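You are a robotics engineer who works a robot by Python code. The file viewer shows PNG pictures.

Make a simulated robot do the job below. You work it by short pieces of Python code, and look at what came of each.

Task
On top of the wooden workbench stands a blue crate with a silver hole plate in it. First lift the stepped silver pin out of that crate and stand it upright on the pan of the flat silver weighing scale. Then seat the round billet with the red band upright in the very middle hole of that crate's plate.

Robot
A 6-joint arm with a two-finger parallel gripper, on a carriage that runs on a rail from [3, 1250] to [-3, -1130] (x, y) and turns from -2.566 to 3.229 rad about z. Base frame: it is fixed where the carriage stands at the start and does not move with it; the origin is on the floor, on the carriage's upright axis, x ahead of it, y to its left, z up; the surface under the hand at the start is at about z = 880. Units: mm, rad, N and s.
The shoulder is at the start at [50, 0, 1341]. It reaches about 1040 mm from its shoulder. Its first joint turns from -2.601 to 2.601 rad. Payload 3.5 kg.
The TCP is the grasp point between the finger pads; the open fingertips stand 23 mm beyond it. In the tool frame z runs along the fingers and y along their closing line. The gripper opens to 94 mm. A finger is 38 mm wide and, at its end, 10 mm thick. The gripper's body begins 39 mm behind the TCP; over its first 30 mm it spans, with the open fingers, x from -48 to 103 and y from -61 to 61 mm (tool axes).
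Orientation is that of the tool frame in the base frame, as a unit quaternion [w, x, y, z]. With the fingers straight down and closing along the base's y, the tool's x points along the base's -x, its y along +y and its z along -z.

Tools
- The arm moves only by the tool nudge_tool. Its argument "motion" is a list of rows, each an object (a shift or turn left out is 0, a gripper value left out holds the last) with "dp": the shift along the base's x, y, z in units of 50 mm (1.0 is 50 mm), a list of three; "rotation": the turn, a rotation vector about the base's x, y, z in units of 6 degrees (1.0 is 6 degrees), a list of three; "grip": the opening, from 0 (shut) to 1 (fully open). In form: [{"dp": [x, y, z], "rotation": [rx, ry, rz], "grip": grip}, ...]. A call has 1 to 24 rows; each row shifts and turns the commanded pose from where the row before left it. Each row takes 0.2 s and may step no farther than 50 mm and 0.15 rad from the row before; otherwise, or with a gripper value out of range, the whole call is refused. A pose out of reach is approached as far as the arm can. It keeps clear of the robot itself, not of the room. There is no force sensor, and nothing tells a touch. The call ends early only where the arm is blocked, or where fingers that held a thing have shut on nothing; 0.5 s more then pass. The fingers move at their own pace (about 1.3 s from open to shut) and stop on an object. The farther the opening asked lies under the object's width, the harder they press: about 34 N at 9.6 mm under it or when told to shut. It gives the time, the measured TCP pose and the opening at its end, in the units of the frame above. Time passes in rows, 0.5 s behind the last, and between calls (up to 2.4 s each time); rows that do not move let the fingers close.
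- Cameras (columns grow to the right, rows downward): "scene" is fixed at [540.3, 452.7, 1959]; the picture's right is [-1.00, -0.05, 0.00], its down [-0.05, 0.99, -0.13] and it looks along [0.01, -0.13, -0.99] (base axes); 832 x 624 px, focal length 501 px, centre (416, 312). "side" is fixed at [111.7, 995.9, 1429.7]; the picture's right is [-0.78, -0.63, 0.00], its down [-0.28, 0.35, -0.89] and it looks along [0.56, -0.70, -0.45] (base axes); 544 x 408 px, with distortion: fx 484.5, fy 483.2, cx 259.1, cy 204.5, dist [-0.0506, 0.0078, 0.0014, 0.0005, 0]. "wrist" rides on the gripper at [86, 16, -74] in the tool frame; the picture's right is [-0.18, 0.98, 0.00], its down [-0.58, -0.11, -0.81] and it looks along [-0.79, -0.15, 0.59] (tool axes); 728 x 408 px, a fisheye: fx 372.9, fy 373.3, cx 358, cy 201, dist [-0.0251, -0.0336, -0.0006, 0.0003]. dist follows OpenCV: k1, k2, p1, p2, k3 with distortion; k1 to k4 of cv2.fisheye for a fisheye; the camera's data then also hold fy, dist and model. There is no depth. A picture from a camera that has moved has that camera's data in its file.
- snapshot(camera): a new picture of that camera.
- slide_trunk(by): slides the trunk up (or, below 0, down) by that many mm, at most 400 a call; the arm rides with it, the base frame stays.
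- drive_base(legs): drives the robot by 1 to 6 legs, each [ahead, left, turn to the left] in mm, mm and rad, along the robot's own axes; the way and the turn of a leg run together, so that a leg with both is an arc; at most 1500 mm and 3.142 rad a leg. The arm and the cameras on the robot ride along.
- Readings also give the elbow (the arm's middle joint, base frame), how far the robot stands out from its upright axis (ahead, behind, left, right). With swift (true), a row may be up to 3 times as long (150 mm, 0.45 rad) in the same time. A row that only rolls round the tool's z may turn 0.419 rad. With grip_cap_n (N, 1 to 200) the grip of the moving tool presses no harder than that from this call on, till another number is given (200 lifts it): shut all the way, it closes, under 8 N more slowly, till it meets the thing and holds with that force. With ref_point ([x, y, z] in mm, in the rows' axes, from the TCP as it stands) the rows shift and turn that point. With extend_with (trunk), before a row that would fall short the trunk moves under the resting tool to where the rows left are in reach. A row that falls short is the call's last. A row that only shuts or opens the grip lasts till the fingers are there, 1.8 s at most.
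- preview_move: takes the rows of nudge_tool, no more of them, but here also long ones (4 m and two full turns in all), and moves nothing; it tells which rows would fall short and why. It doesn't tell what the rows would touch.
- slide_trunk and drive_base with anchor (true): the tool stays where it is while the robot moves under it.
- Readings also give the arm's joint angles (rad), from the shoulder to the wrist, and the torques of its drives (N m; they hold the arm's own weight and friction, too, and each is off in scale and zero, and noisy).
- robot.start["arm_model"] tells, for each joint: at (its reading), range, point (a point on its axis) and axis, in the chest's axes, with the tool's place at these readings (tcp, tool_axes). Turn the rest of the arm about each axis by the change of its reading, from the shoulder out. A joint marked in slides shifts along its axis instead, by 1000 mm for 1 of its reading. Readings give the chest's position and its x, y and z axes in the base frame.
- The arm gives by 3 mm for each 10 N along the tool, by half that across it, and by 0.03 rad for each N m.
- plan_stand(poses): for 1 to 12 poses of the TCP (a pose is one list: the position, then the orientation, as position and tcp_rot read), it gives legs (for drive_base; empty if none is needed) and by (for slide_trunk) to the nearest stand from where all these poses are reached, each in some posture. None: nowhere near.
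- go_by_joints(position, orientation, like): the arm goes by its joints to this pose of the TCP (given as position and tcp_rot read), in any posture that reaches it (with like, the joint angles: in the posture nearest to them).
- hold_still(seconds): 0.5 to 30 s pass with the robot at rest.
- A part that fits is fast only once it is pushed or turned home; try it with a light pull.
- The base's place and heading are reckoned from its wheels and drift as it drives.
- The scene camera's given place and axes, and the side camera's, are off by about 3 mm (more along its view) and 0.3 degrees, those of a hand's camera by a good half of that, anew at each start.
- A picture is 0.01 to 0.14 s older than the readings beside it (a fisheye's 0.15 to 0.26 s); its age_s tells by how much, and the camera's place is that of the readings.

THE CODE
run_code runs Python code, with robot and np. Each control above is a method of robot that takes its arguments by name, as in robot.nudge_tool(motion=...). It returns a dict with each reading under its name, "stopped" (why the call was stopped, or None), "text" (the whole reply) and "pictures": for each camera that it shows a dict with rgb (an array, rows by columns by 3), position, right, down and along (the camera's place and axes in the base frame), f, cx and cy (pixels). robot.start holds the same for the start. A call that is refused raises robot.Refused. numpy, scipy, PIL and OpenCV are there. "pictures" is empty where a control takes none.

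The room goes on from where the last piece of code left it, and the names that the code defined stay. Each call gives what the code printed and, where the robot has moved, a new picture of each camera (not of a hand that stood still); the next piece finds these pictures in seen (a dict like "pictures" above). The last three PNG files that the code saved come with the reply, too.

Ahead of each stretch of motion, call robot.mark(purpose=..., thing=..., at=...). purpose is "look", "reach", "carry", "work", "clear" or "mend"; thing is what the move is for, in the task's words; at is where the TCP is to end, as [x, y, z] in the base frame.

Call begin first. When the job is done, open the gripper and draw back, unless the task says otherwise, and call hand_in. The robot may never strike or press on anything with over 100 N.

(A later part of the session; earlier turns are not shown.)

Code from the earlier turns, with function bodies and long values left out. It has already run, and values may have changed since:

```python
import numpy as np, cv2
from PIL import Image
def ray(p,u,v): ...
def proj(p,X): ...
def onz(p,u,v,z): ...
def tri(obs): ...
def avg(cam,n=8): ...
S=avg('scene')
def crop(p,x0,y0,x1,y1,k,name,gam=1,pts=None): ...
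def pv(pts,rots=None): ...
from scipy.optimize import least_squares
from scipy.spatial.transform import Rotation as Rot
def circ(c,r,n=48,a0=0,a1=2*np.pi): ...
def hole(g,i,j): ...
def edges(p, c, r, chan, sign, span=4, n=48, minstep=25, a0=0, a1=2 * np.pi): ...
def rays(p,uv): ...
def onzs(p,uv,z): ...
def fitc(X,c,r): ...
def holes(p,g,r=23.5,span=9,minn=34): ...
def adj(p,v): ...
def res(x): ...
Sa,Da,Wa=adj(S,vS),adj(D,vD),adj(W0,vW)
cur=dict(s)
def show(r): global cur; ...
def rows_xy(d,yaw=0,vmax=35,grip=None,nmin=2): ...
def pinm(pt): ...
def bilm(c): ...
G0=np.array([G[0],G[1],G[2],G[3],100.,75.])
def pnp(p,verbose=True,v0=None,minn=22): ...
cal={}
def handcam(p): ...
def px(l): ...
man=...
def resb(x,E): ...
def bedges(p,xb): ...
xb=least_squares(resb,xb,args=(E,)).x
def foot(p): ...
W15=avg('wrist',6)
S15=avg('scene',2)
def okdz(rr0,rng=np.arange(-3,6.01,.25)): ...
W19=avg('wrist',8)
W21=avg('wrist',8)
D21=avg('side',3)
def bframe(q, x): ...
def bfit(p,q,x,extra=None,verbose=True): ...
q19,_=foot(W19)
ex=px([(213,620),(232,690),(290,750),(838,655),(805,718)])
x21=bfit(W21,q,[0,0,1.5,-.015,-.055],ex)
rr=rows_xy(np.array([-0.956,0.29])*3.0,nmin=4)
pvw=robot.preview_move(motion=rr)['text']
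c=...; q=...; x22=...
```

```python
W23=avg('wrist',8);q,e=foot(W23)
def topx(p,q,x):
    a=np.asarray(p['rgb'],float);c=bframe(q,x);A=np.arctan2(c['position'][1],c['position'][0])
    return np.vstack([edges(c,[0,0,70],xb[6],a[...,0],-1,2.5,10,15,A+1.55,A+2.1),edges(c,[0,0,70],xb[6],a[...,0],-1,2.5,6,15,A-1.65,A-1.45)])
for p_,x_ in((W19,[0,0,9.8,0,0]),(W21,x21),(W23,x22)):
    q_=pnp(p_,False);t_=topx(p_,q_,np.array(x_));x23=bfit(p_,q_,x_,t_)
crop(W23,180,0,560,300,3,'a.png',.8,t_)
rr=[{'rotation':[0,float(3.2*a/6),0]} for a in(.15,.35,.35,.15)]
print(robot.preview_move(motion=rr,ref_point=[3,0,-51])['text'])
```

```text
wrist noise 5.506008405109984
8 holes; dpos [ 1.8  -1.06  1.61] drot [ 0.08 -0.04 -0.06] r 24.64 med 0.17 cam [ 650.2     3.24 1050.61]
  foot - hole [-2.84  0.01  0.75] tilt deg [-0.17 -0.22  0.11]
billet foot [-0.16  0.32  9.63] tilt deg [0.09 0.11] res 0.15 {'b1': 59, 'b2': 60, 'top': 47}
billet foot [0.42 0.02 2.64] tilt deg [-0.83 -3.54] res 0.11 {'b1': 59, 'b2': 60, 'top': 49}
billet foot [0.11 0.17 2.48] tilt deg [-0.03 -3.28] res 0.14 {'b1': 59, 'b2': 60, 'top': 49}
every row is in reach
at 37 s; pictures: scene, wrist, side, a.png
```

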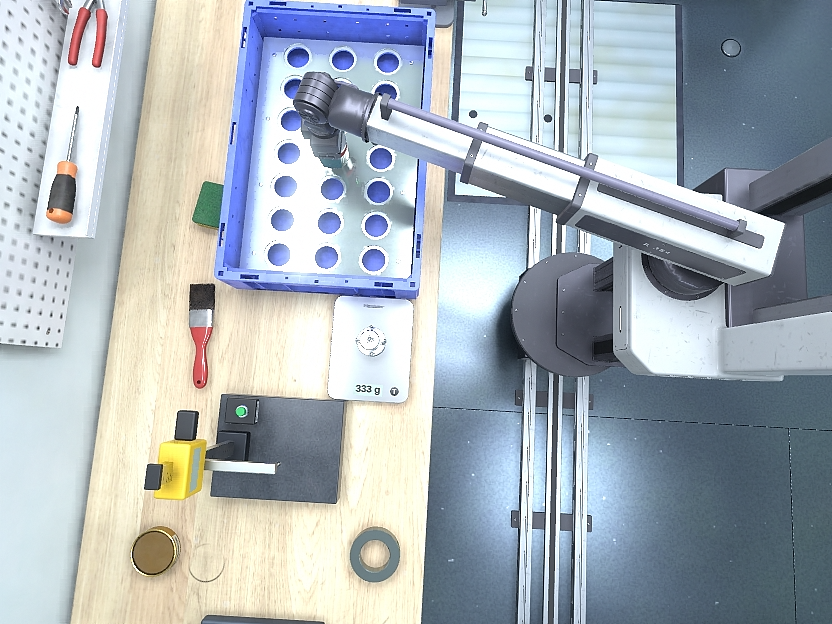

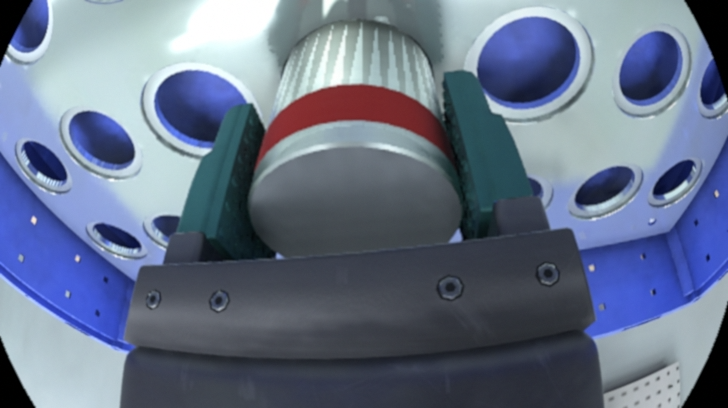

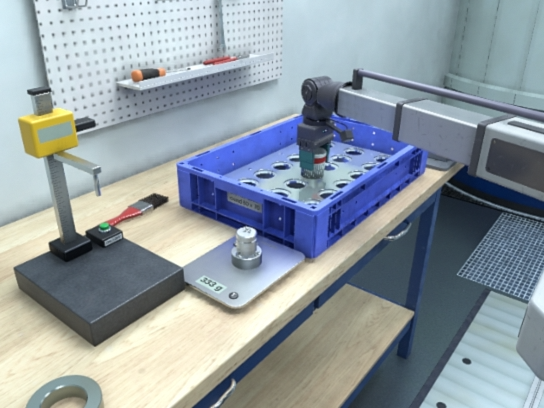

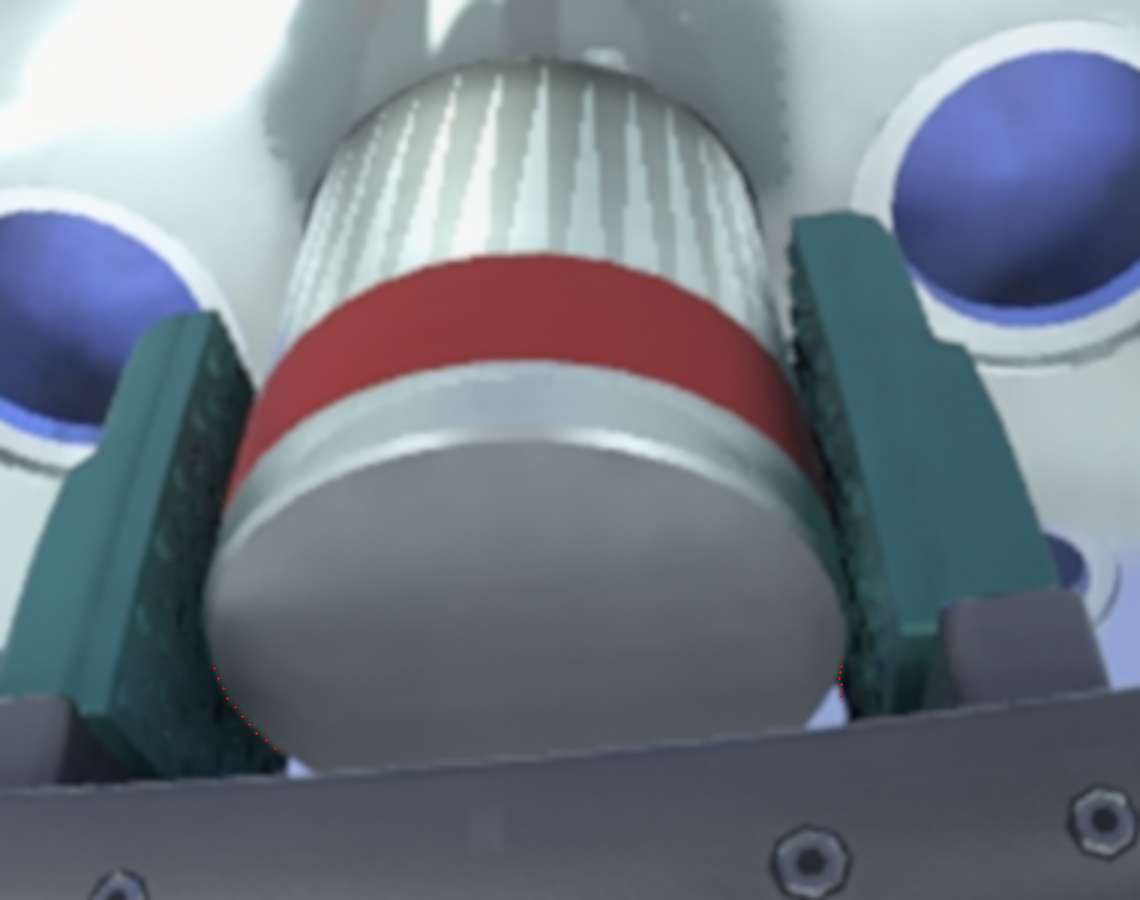

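```python
rr=[{'rotation':[0,float(3.2*a/6),0],'dp':[-0.7*a/50,-0.5*a/50,0]} for a in(.1,.2,.25,.25,.2)]
pvw=robot.preview_move(motion=rr,ref_point=[3,0,-51])['text'];print(pvw)
if pvw.startswith('every'):
    robot.mark(purpose='work',thing='round billet with the red band',at=[739,-11,975])
    show(robot.nudge_tool(motion=rr,ref_point=[3,0,-51]))
    W24=avg('wrist',8);q,e=foot(W24)
    x24=bfit(W24,q,[0,0,1,0,-.02])
    c=bframe(q,x24)
    crop(W24,180,0,560,300,3,'a.png',.8,proj(c,np.vstack([circ([0,0,.8],30),circ([0,0,xb[3]],30.15),circ([0,0,xb[4]],30.15),circ([0,0,70],xb[6])])))
    crop(W24,260,0,460,110,6,'b.png',1,proj(q,circ(hole(G0,0,0)+[0,0,3],31)))
```

```text
every row is in reach
t 38.1 pos [736.2, -10.7, 975.7] rot [-0.019, 0.001, 1.0, -0.003] w 60.4 stopped None
  q [0.3, 0.0, 0.166, 0.161, -0.016, -1.607, -0.298] tau [-1.95, -0.04, 4.47, 4.5, 0.36, 0.45, -0.01] base [-0.6, 200.6, 0.005] chest [-2.3, 203.3, 1146.9]
wrist noise 4.59348565482726
8 holes; dpos [ 0.   -1.81  0.2 ] drot [ 0.27 -0.31 -0.13] r 24.63 med 0.18 cam [ 653.      3.49 1053.2 ]
  foot - hole [-5.02  0.05  0.1 ] tilt deg [-0.16  1.99 -0.02]
billet foot [ 0.03 -0.06  2.85] tilt deg [-0.29 -3.34] res 0.07 {'b1': 57, 'b2': 60, 'top': 33}
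at 38 s; pictures: scene, wrist, side, a.png, b.png
```

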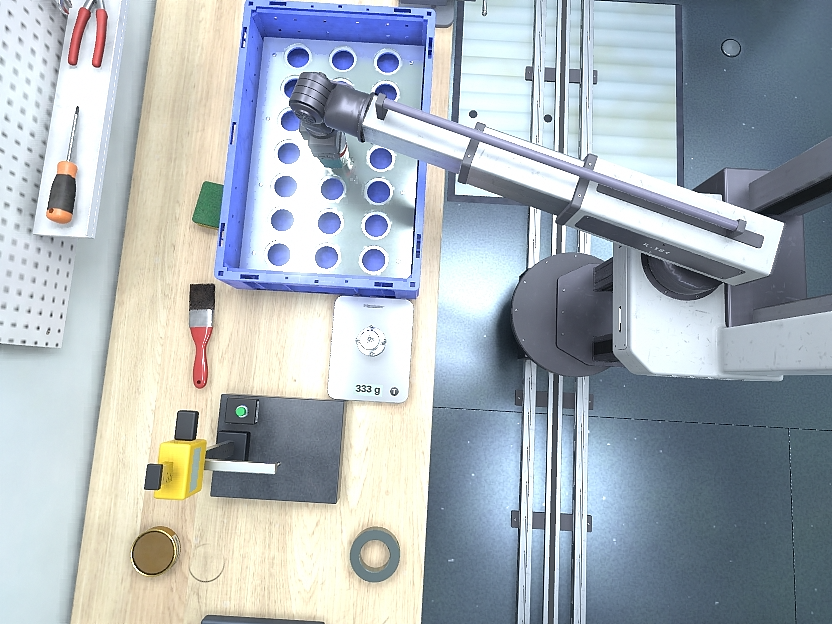

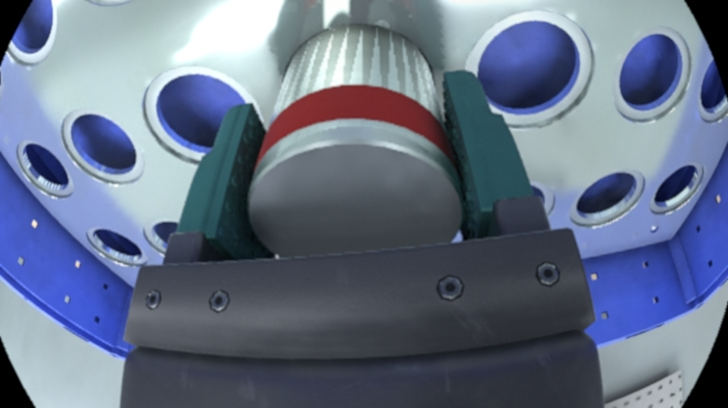

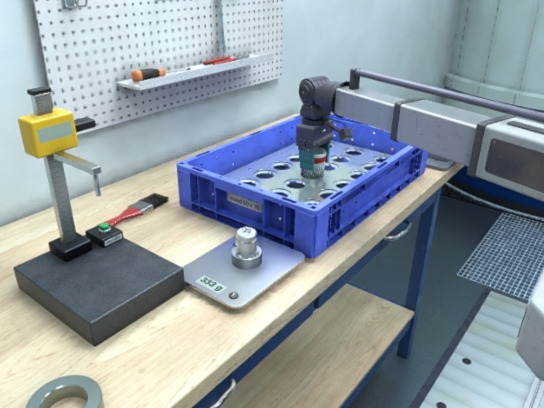

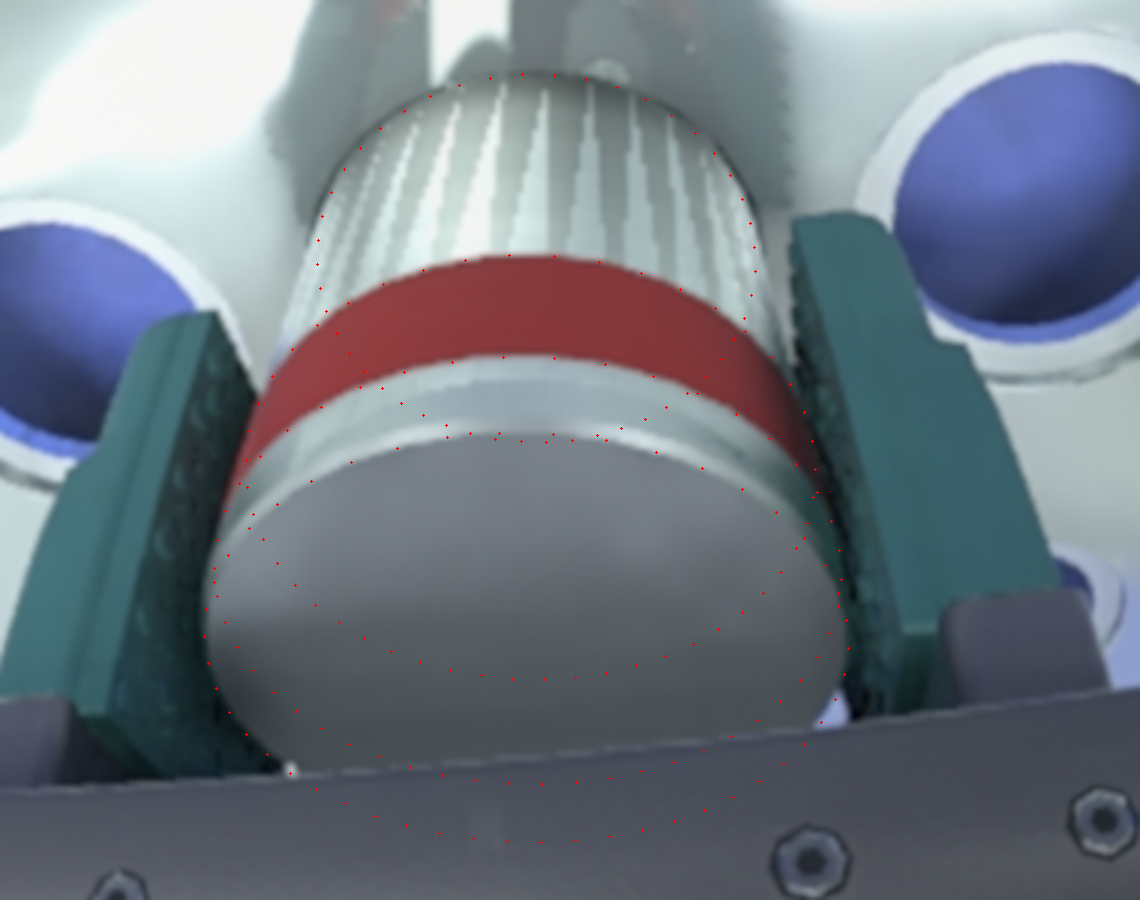

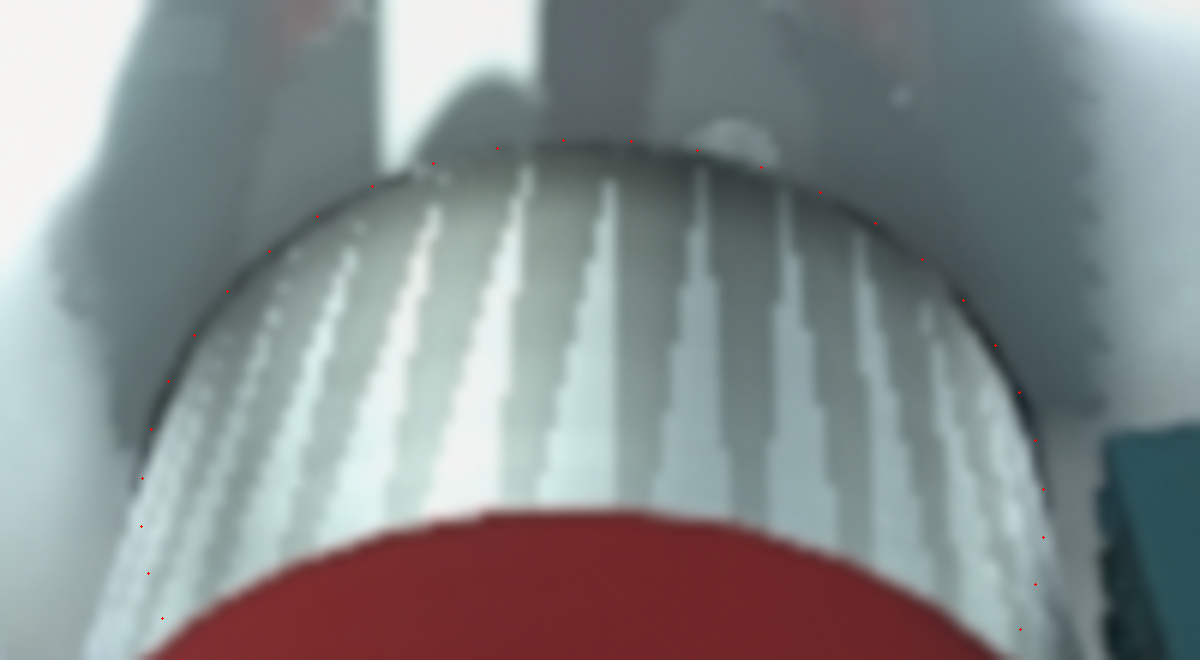

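```python
def ortho(p,q,c,half=38,k=13,gam=1.5,rings=(24.5,30,31)):
    n=2*half*k;t=(np.arange(n)+.5)/k-half
    Y,X=np.meshgrid(t,t);Pw=np.stack([c[0]+X.ravel(),c[1]+Y.ravel(),np.full(n*n,c[2])],1)
    uv=proj(q,Pw).astype('float32');im=cv2.remap(np.asarray(p['rgb'],'float32'),uv[:,0].reshape(n,n),uv[:,1].reshape(n,n),cv2.INTER_CUBIC)
    im=(255*(np.clip(im,0,255)/255)**gam).astype('uint8')
    for r in rings:
        for a in np.linspace(0,2*np.pi,72,endpoint=False): cv2.circle(im,(int((r*np.sin(a)+half)*k),int((r*np.cos(a)+half)*k)),1,(255,0,0),-1)
    return im   # rows = +x, cols = +y
q24=pnp(W24,False);q5=cal['pin gripped']
Image.fromarray(ortho(W24,q24,hole(G0,0,1)+[0,0,3],rings=(31,))).save('a.png')
Image.fromarray(np.vstack([ortho(W19,q19,hole(G0,0,0)+[0,0,3],gam=.9,rings=(31,))[:520],ortho(W24,q24,hole(G0,0,0)+[0,0,3],gam=.9,rings=(31,))[:520]])).save('b.png')
q15=pnp(W15,False)
Image.fromarray(np.hstack([ortho(W15,q15,hole(G0,0,0),k=7,rings=()),ortho(S15,Sa,hole(G0,0,0),k=7,gam=3,rings=())])).save('c.png')
```

```text
at 38 s; pictures: a.png, b.png, c.png
```

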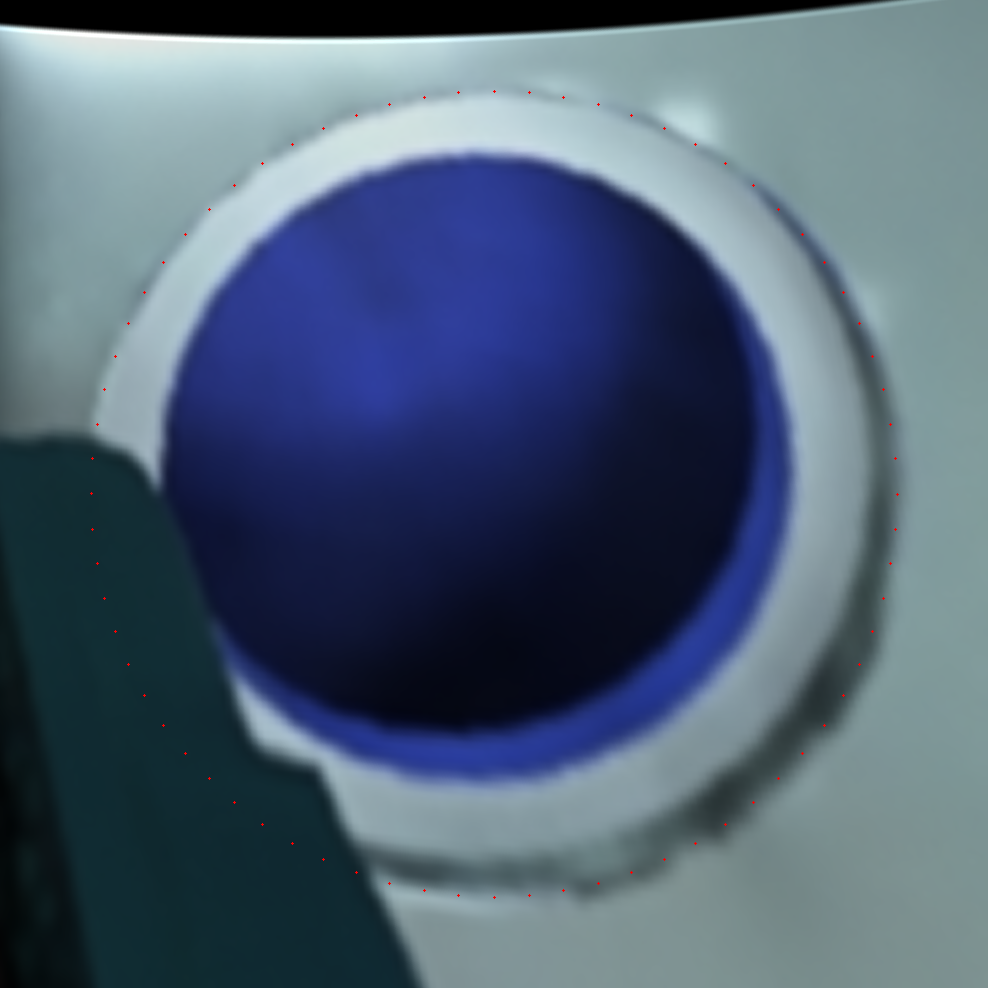

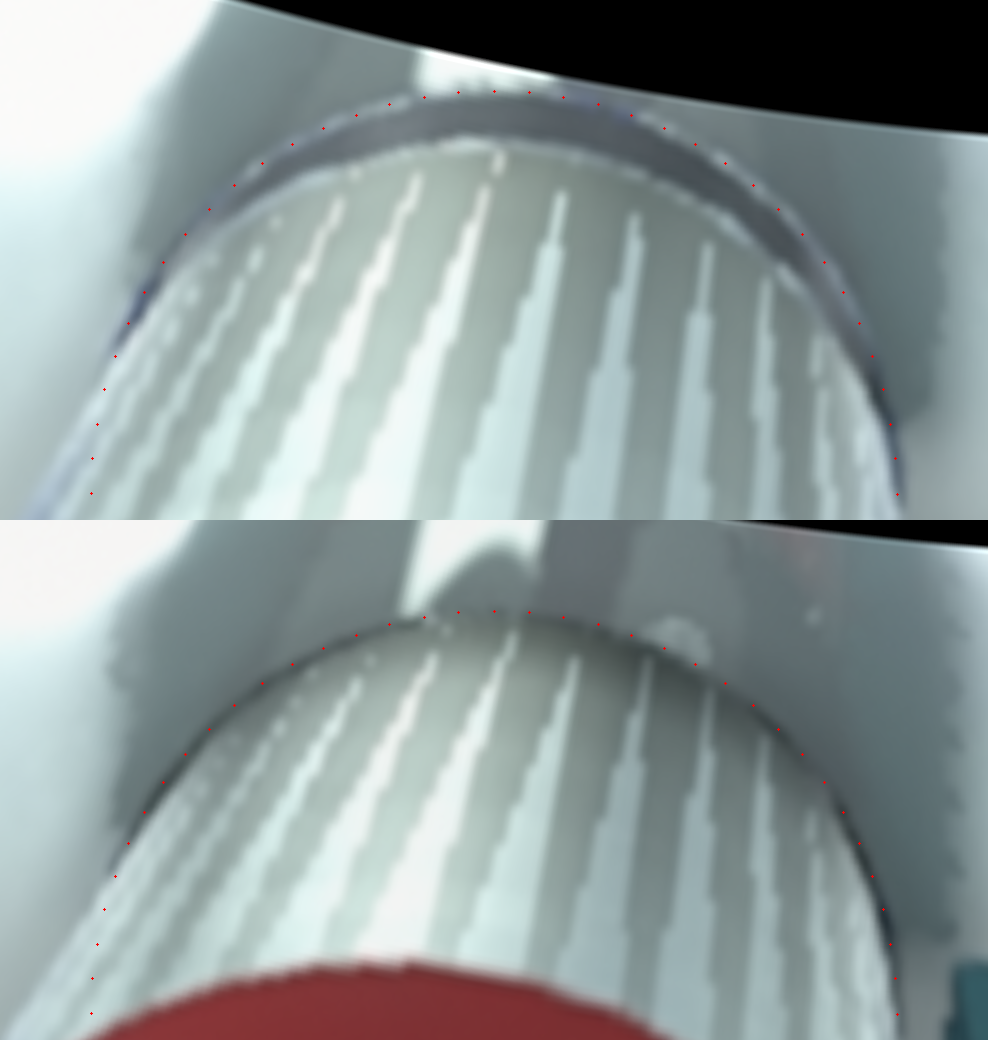

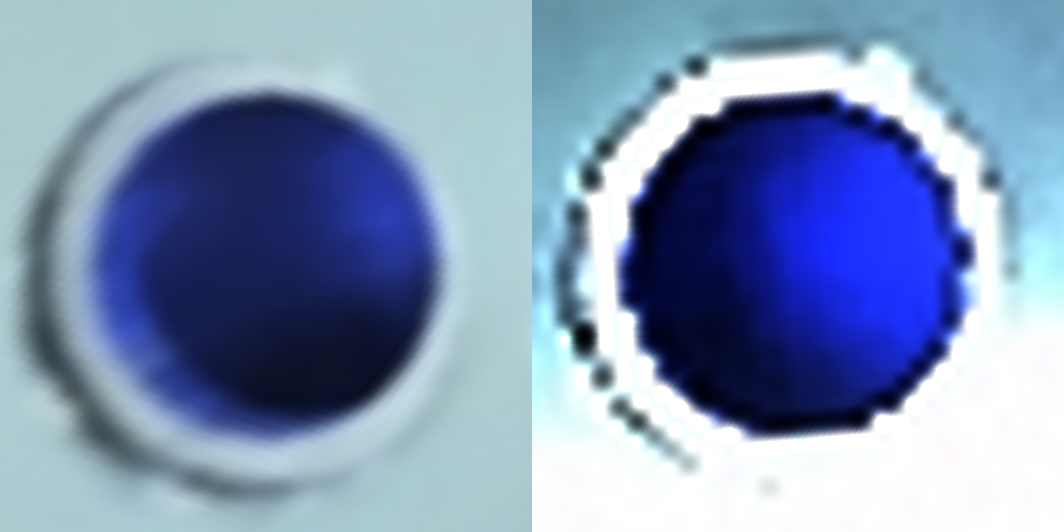

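```python
def state(x0,name=None):
    p=avg('wrist',8);q,e=foot(p);x=bfit(p,q,x0)
    t=cur['joint torques'];a=-cur['joint angles'][0];Fr=(t[2]+t[3])/2;Ft=-t[0]/.72
    print('  force xy',Fr*np.array([np.cos(a),np.sin(a)])+Ft*np.array([-np.sin(a),np.cos(a)]))
    if name: Image.fromarray(ortho(p,q,hole(G0,0,0)+[0,0,3],gam=.9,rings=(31,))[:560]).save(name)
    return p,q,x
robot.mark(purpose='work',thing='round billet with the red band',at=[736,-11.5,977])
show(robot.slide_trunk(by=1.5))
W25,q25,x25=state(x24,'a.png')
rr=rows_xy([-2.4,-0.4],nmin=3)
pvw=robot.preview_move(motion=rr)['text'];print(pvw)
if pvw.startswith('every'):
    show(robot.nudge_tool(motion=rr))
    W26,q26,x26=state(x25,'b.png')
```

```text
t 38.6 pos [736.7, -10.7, 976.0] rot [-0.023, 0.0, 1.0, -0.003] w 60.4 stopped None
  q [0.3, 0.0, 0.166, 0.161, -0.017, -1.616, -0.298] tau [-2.01, -0.04, 4.15, 4.24, 0.3, 0.55, 0.0] base [-0.6, 200.5, 0.005] chest [-0.4, 202.8, 1146.3]
wrist noise 5.322895340666836
8 holes; dpos [-0.36 -1.   -1.14] drot [ 0.08 -0.5  -0.13] r 24.62 med 0.17 cam [ 653.54    3.8  1053.66]
  foot - hole [-5.24  0.08  0.14] tilt deg [-0.28  2.32 -0.04]
billet foot [ 0.11 -0.04  2.9 ] tilt deg [-0.41 -3.3 ] res 0.07 {'b1': 57, 'b2': 60, 'top': 34}
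  force xy [4.83 1.43]
every row is in reach
t 39.3 pos [736.4, -10.8, 975.8] rot [-0.022, 0.0, 1.0, -0.002] w 60.4 stopped None
  q [0.3, 0.0, 0.166, 0.161, -0.014, -1.609, -0.3] tau [1.22, -0.05, -1.3, -1.13, -0.4, -0.56, -0.01] base [-0.6, 200.6, 0.005] chest [-0.1, 202.9, 1146.3]
wrist noise 3.955436976253351
8 holes; dpos [ 1.16 -0.56  0.57] drot [-0.05  0.2   0.02] r 24.62 med 0.19 cam [ 654.26    3.74 1054.27]
  foot - hole [-5.19  0.07  0.32] tilt deg [-0.25  2.62 -0.05]
billet foot [ 0.18 -0.02  3.09] tilt deg [-0.36 -3.04] res 0.07 {'b1': 57, 'b2': 60, 'top': 33}
  force xy [-1.66 -1.26]
at 39 s; pictures: scene, wrist, side, a.png, b.png
```

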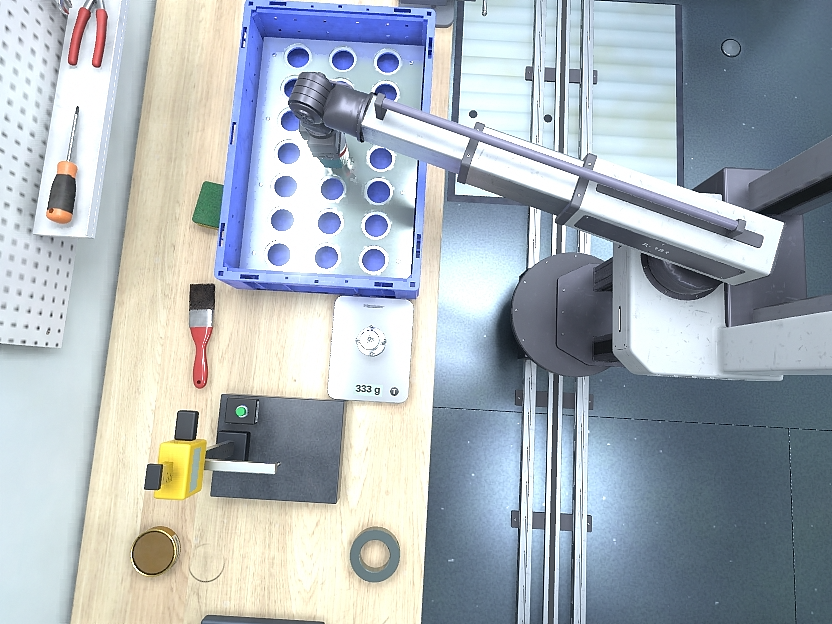

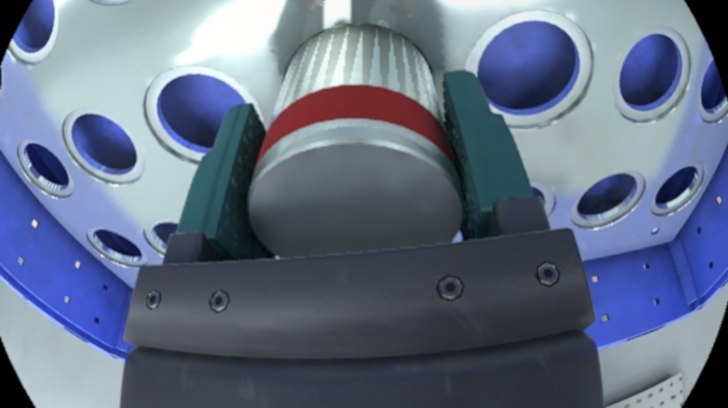

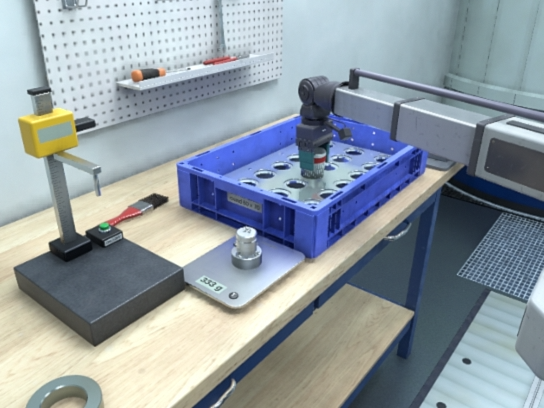

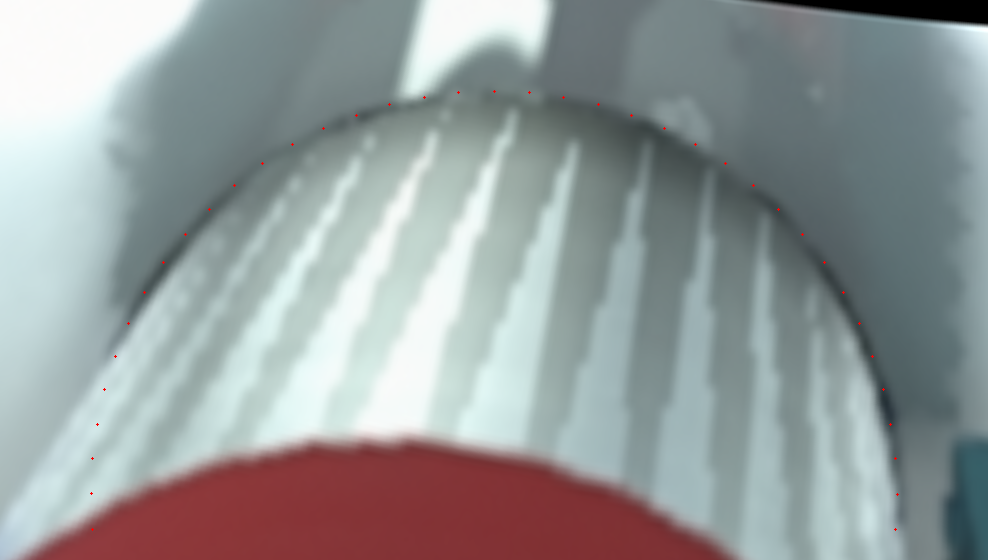

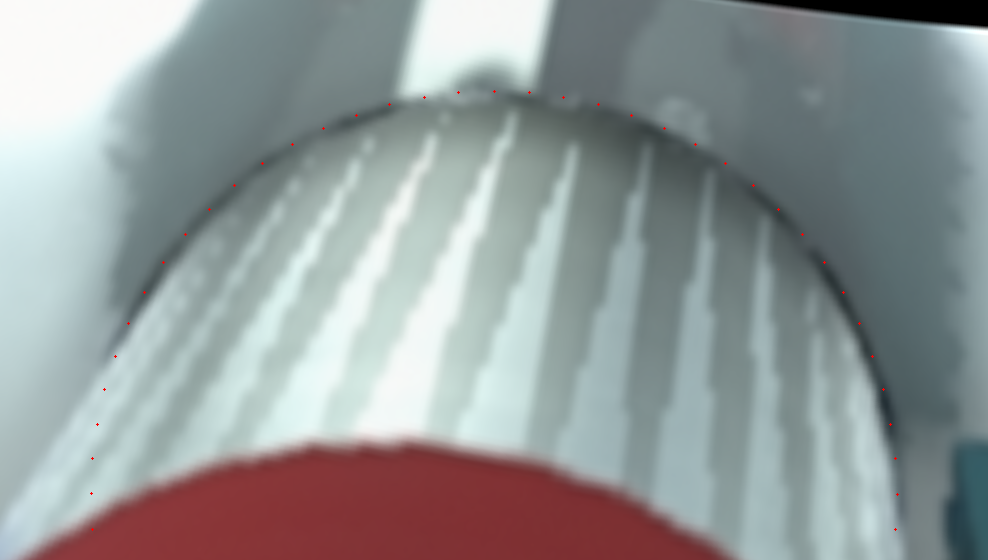

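```python
robot.mark(purpose='work',thing='round billet with the red band',at=[735,-11,977])
show(robot.slide_trunk(by=1.0))
W27,q27,x27=state(x26,'a.png')
rr=rows_xy([-1.4,0],nmin=2)
pvw=robot.preview_move(motion=rr)['text'];print(pvw)
if pvw.startswith('every'):
    show(robot.nudge_tool(motion=rr))
    W28,q28,x28=state(x27,'b.png')
```

```text
t 39.9 pos [735.7, -12.3, 975.3] rot [-0.029, -0.001, 1.0, -0.001] w 60.4 stopped None
  q [0.3, 0.0, 0.166, 0.162, -0.017, -1.625, -0.3] tau [0.49, -0.04, -0.11, 0.18, -0.19, -0.1, 0.03] base [-0.6, 200.6, 0.005] chest [0.3, 202.4, 1149.1]
wrist noise 4.713262923435408
8 holes; dpos [ 0.66 -1.49 -0.26] drot [ 0.16 -0.02  0.02] r 24.62 med 0.17 cam [ 654.76    2.41 1055.34]
  foot - hole [-6.14 -0.45  0.4 ] tilt deg [0.04 3.27 0.06]
billet foot [-0.76 -0.55  3.18] tilt deg [-0.09 -2.41] res 0.07 {'b1': 57, 'b2': 60, 'top': 33}
  force xy [-0.17 -0.66]
every row is in reach
t 40.4 pos [736.5, -11.4, 977.4] rot [-0.027, -0.001, 1.0, 0.0] w 60.4 stopped None
  q [0.302, 0.0, 0.166, 0.161, -0.016, -1.62, -0.302] tau [1.86, -0.05, -3.24, -3.14, -0.44, -0.79, 0.05] base [-0.6, 200.6, 0.005] chest [0.2, 202.9, 1150.2]
wrist noise 4.159902032212605
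8 holes; dpos [ 1.13 -2.05  2.28] drot [ 0.06  0.17 -0.09] r 24.63 med 0.20 cam [ 654.63    2.75 1056.38]
  foot - hole [-6.38 -0.28  1.41] tilt deg [-0.04  3.31  0.06]
billet foot [-0.98 -0.4   4.1 ] tilt deg [-0.17 -2.33] res 0.07 {'b1': 57, 'b2': 60, 'top': 33}
  force xy [-3.81 -1.52]
at 40 s; pictures: scene, wrist, side, a.png, b.png
```

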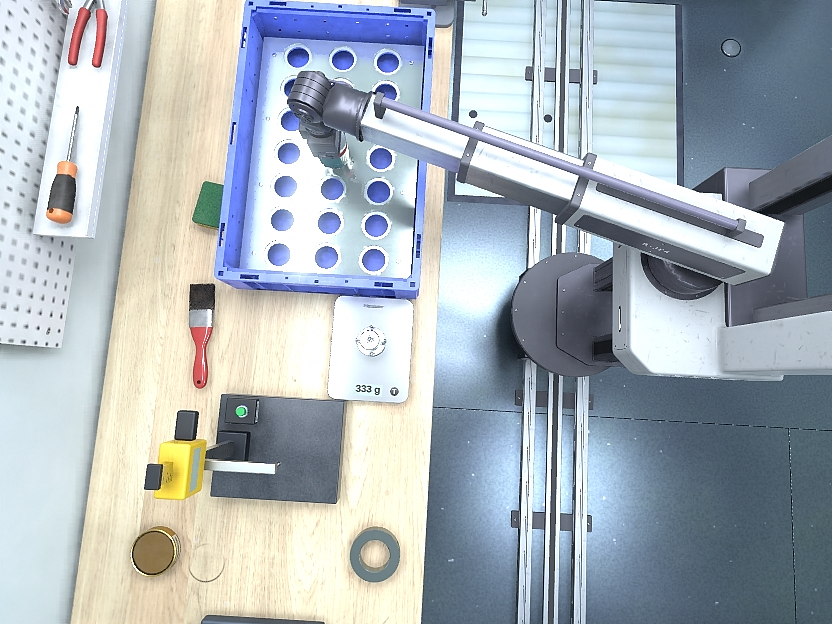

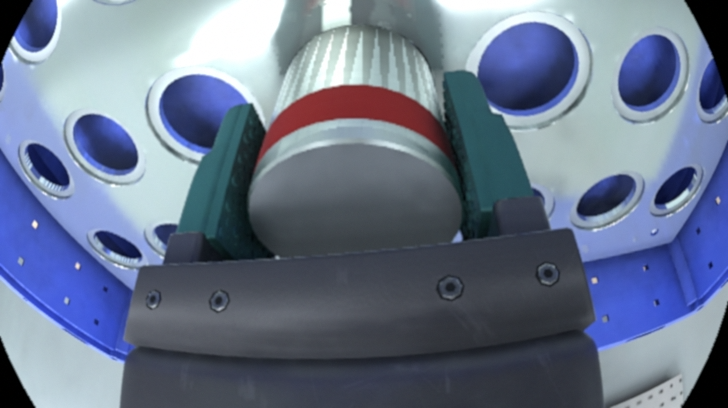

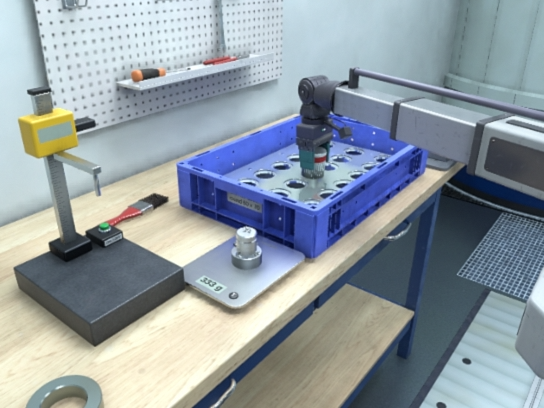

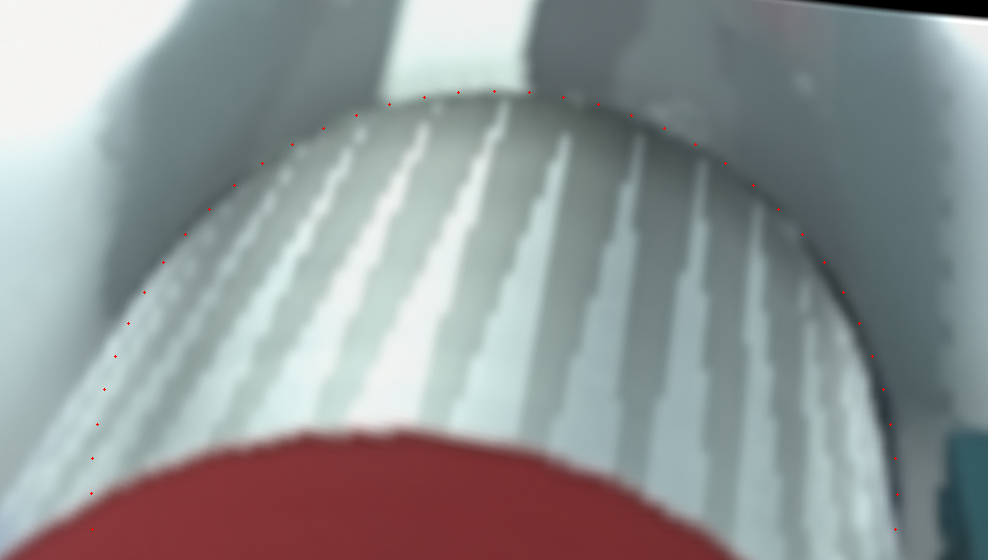

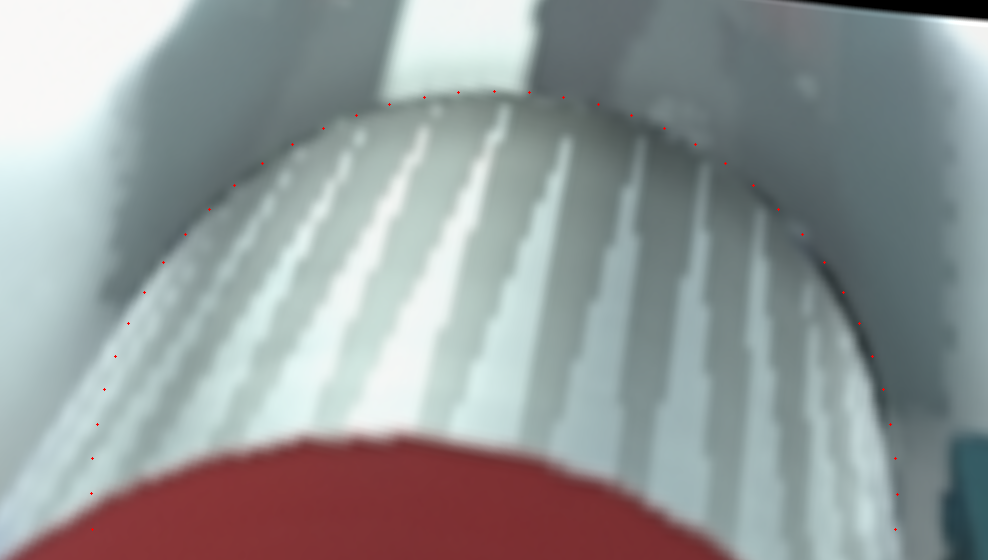

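```python
robot.mark(purpose='work',thing='round billet with the red band',at=[737,-11.5,973.5])
show(robot.slide_trunk(by=-4.0))
W29,q29,x29=state([-.8,-.3,1.8,0,-.025],'a.png')
```

```text
t 41.1 pos [736.7, -12.6, 975.6] rot [-0.03, -0.001, 1.0, -0.001] w 60.4 stopped None
  q [0.3, 0.0, 0.168, 0.162, -0.019, -1.628, -0.3] tau [2.55, -0.04, -13.17, -12.85, -0.66, -1.8, -0.02] base [-0.6, 200.5, 0.005] chest [0.1, 202.8, 1146.5]
wrist noise 4.623811986532482
9 holes; dpos [-0.15 -1.47  0.39] drot [-0.01 -0.33 -0.04] r 24.63 med 0.17 cam [ 654.45    3.13 1054.29]
  foot - hole [-6.39 -0.04 -0.57] tilt deg [-0.12  3.24  0.09]
billet foot [-1.18 -0.21  2.06] tilt deg [-0.28 -2.11] res 0.07 {'b1': 58, 'b2': 60, 'top': 33}
  force xy [-13.48   0.46]
at 41 s; pictures: scene, wrist, side, a.png
```

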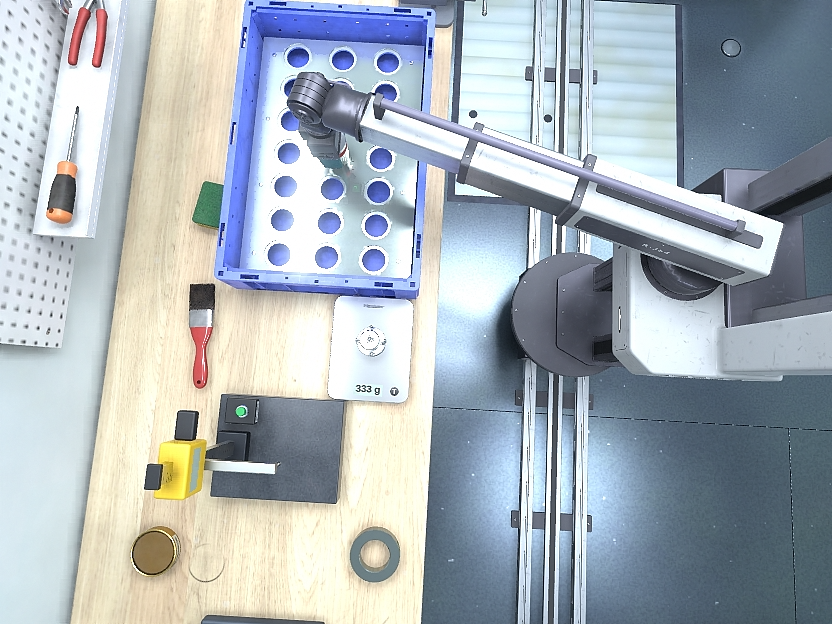

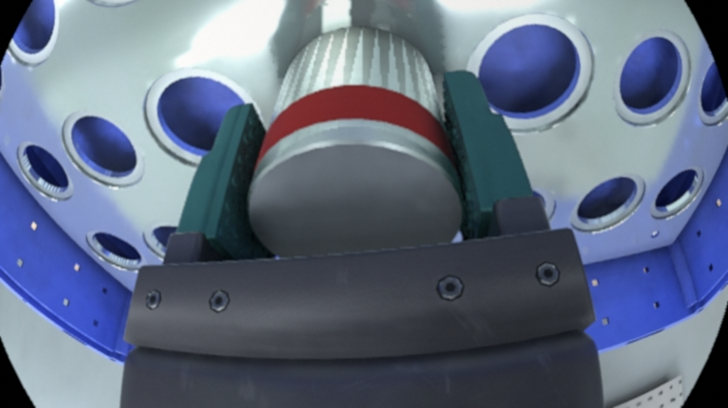

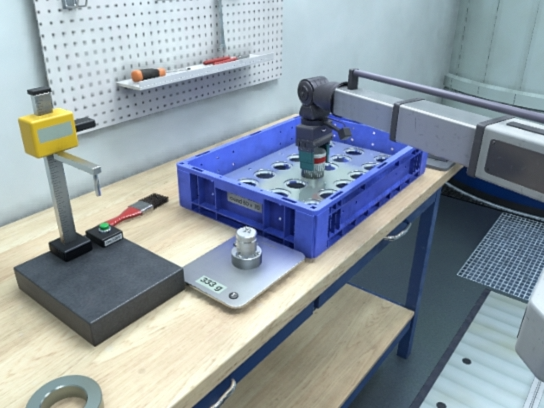

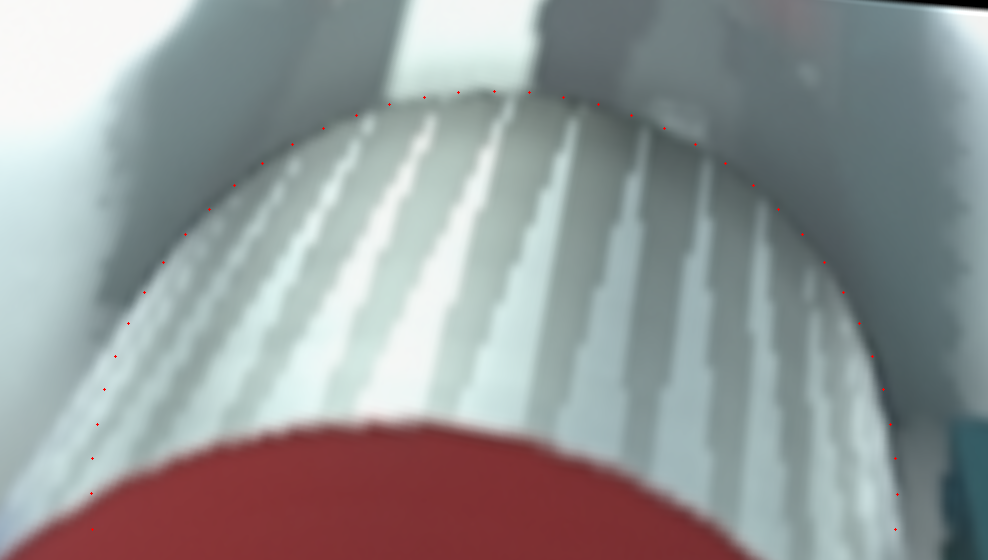

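```python
rr=rows_xy([3.8,0.1],nmin=3)
pvw=robot.preview_move(motion=rr)['text'];print(pvw)
if pvw.startswith('every'):
    robot.mark(purpose='work',thing='round billet with the red band',at=[739,-11.5,974])
    show(robot.nudge_tool(motion=rr))
    W30,q30,x30=state([-1,-.2,1.2,0,-.01],'a.png')
    c=bframe(q30,x30)
    crop(W30,180,0,560,300,3,'b.png',.8,proj(c,np.vstack([circ([0,0,xb[3]],30.15),circ([0,0,xb[4]],30.15),circ([0,0,70],xb[6])])))
```

```text
every row is in reach
t 41.9 pos [737.0, -11.2, 973.6] rot [-0.033, 0.0, 0.999, 0.0] w 60.4 stopped None
  q [0.3, 0.0, 0.168, 0.162, -0.019, -1.635, -0.3] tau [2.36, -0.05, -0.09, -0.04, -0.42, 0.23, -0.01] base [-0.6, 200.6, 0.005] chest [0.3, 202.7, 1146.0]
wrist noise 5.526438875176028
8 holes; dpos [ 1.46 -0.57  1.12] drot [-0.01  0.12 -0.15] r 24.62 med 0.18 cam [ 656.86    2.93 1054.02]
  foot - hole [-5.59 -0.07 -1.81] tilt deg [-0.01  3.93  0.03]
billet foot [-1.25 -0.25  0.84] tilt deg [-0.14 -0.16] res 0.07 {'b1': 60, 'b2': 60, 'top': 33}
  force xy [-1.03 -3.11]
at 42 s; pictures: scene, wrist, side, a.png, b.png
```

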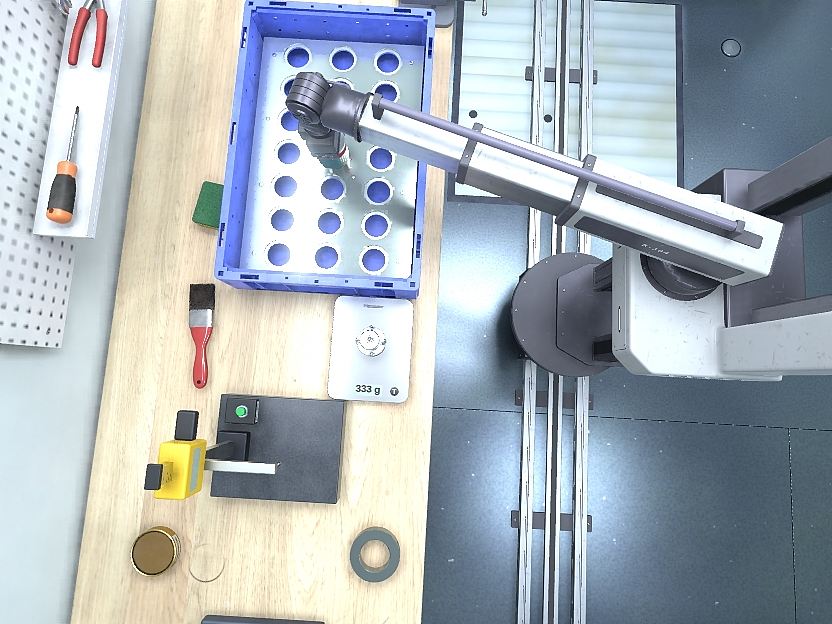

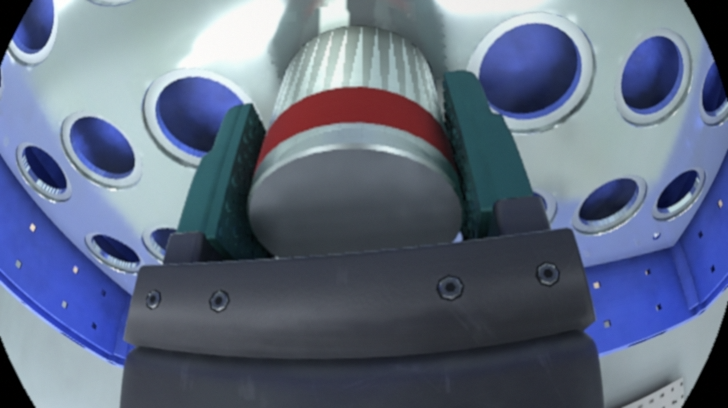

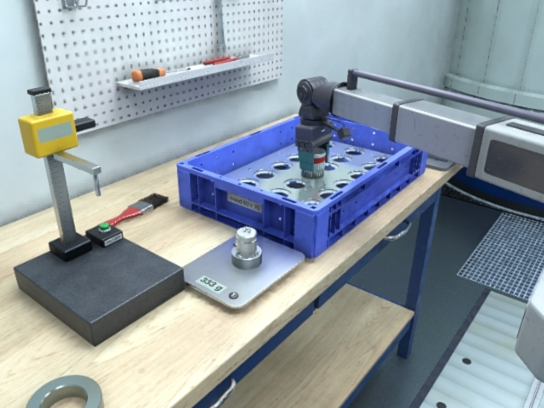

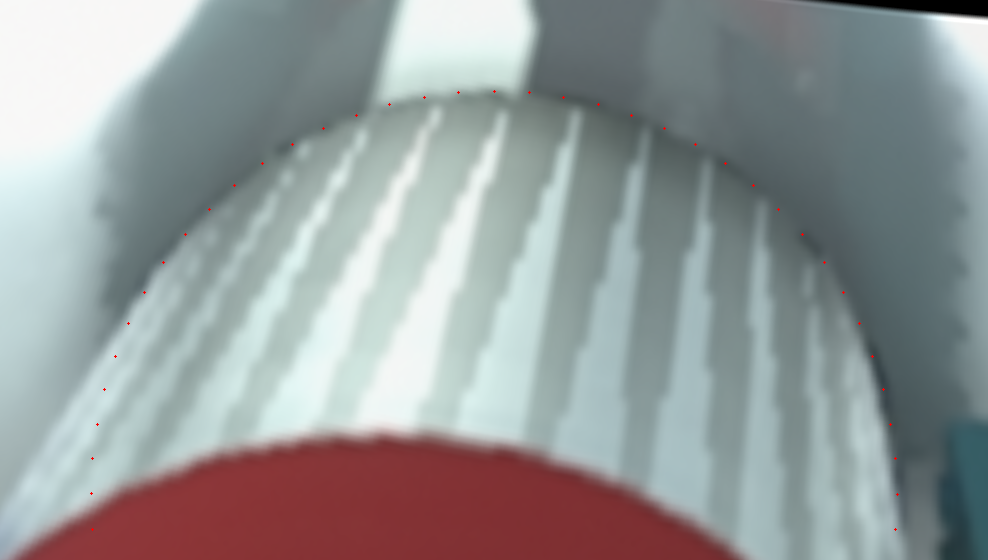

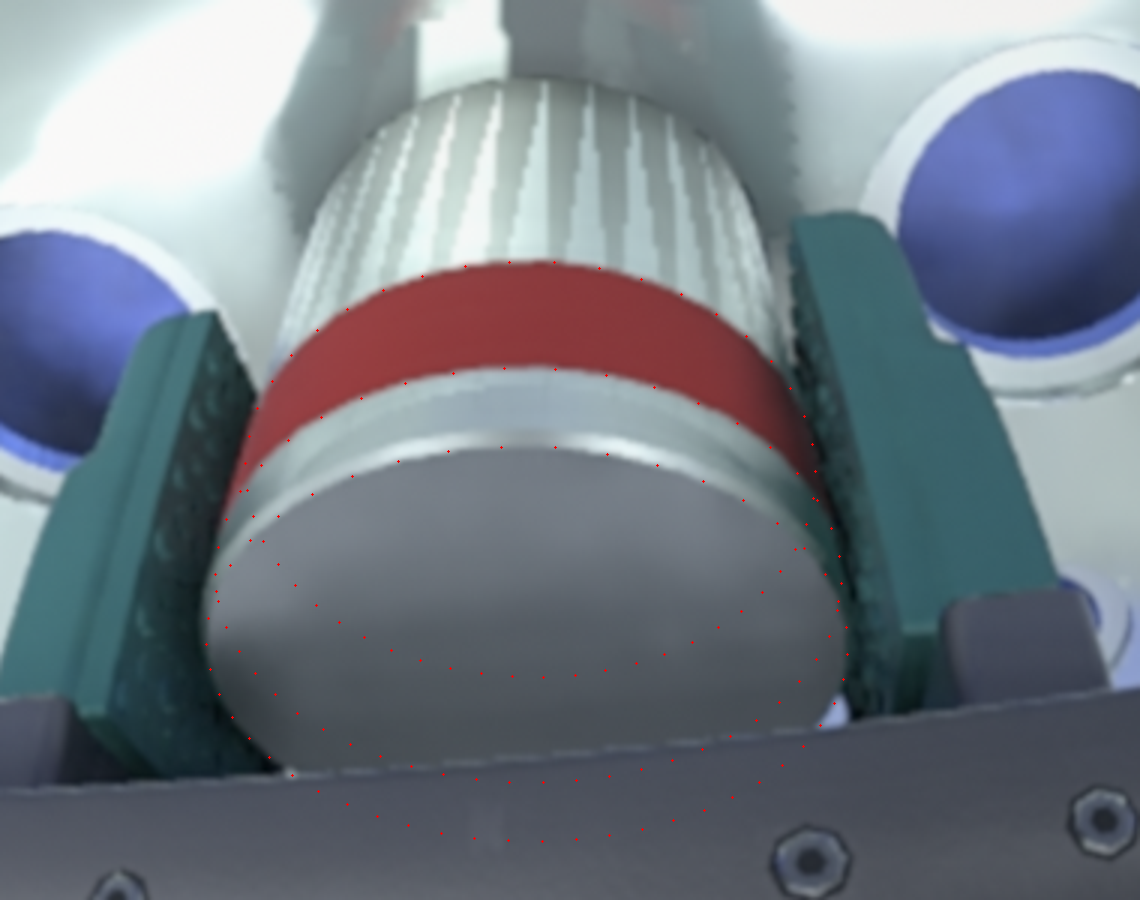

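```python
robot.mark(purpose='clear',thing='round billet with the red band',at=[739,-12,1104])
show(robot.nudge_tool(motion=[{'grip':1.0}]))
W31,q31,x31=state(x30)
show(robot.slide_trunk(by=130))
Df=avg('side',3);Sf=avg('scene',3)
crop(W31,0,0,728,408,2,'a.png',.9)
crop(Df,180,110,400,320,5,'b.png',1)
d=np.abs(Sf['rgb']/Sf['rgb'][:,:250].mean()-S['rgb']/S['rgb'][:,:250].mean()).max(2)*400
Image.fromarray(np.clip(d,0,255).astype('uint8')).save('c.png')
```

```text
t 43.1 pos [738.3, -12.5, 971.7] rot [-0.029, -0.001, 1.0, 0.001] w 93.4 stopped None
  q [0.302, 0.0, 0.168, 0.162, -0.016, -1.627, -0.302] tau [-0.12, -0.04, -0.08, 0.18, 0.0, -0.12, 0.0] base [-0.6, 200.6, 0.005] chest [0.5, 202.5, 1144.3]
wrist noise 5.931739045272319
6 holes; dpos [ 1.52 -0.12 -0.43] drot [ 0.07  0.1  -0.03] r 24.63 med 0.15 cam [ 655.82    1.88 1051.47]
  foot - hole [-5.47 -1.02 -3.67] tilt deg [0.04 3.42 0.03]
billet foot [-1.26 -0.02  0.58] tilt deg [-0.03  0.23] res 0.06 {'b1': 60, 'b2': 58, 'top': 32}
  force xy [0.1  0.14]
t 44.9 pos [736.7, -12.3, 1103.5] rot [-0.029, -0.001, 1.0, 0.001] w 93.4 stopped None
  q [0.302, 0.0, 0.168, 0.162, -0.016, -1.627, -0.302] tau [0.21, -0.04, -0.15, -0.12, 0.01, -0.06, 0.0] base [-0.6, 200.6, 0.005] chest [-1.5, 203.0, 1273.4]
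side noise 0.5396157636589621
scene noise 0.5360031099120695
at 45 s; pictures: scene, wrist, side, a.png, b.png, c.png
```

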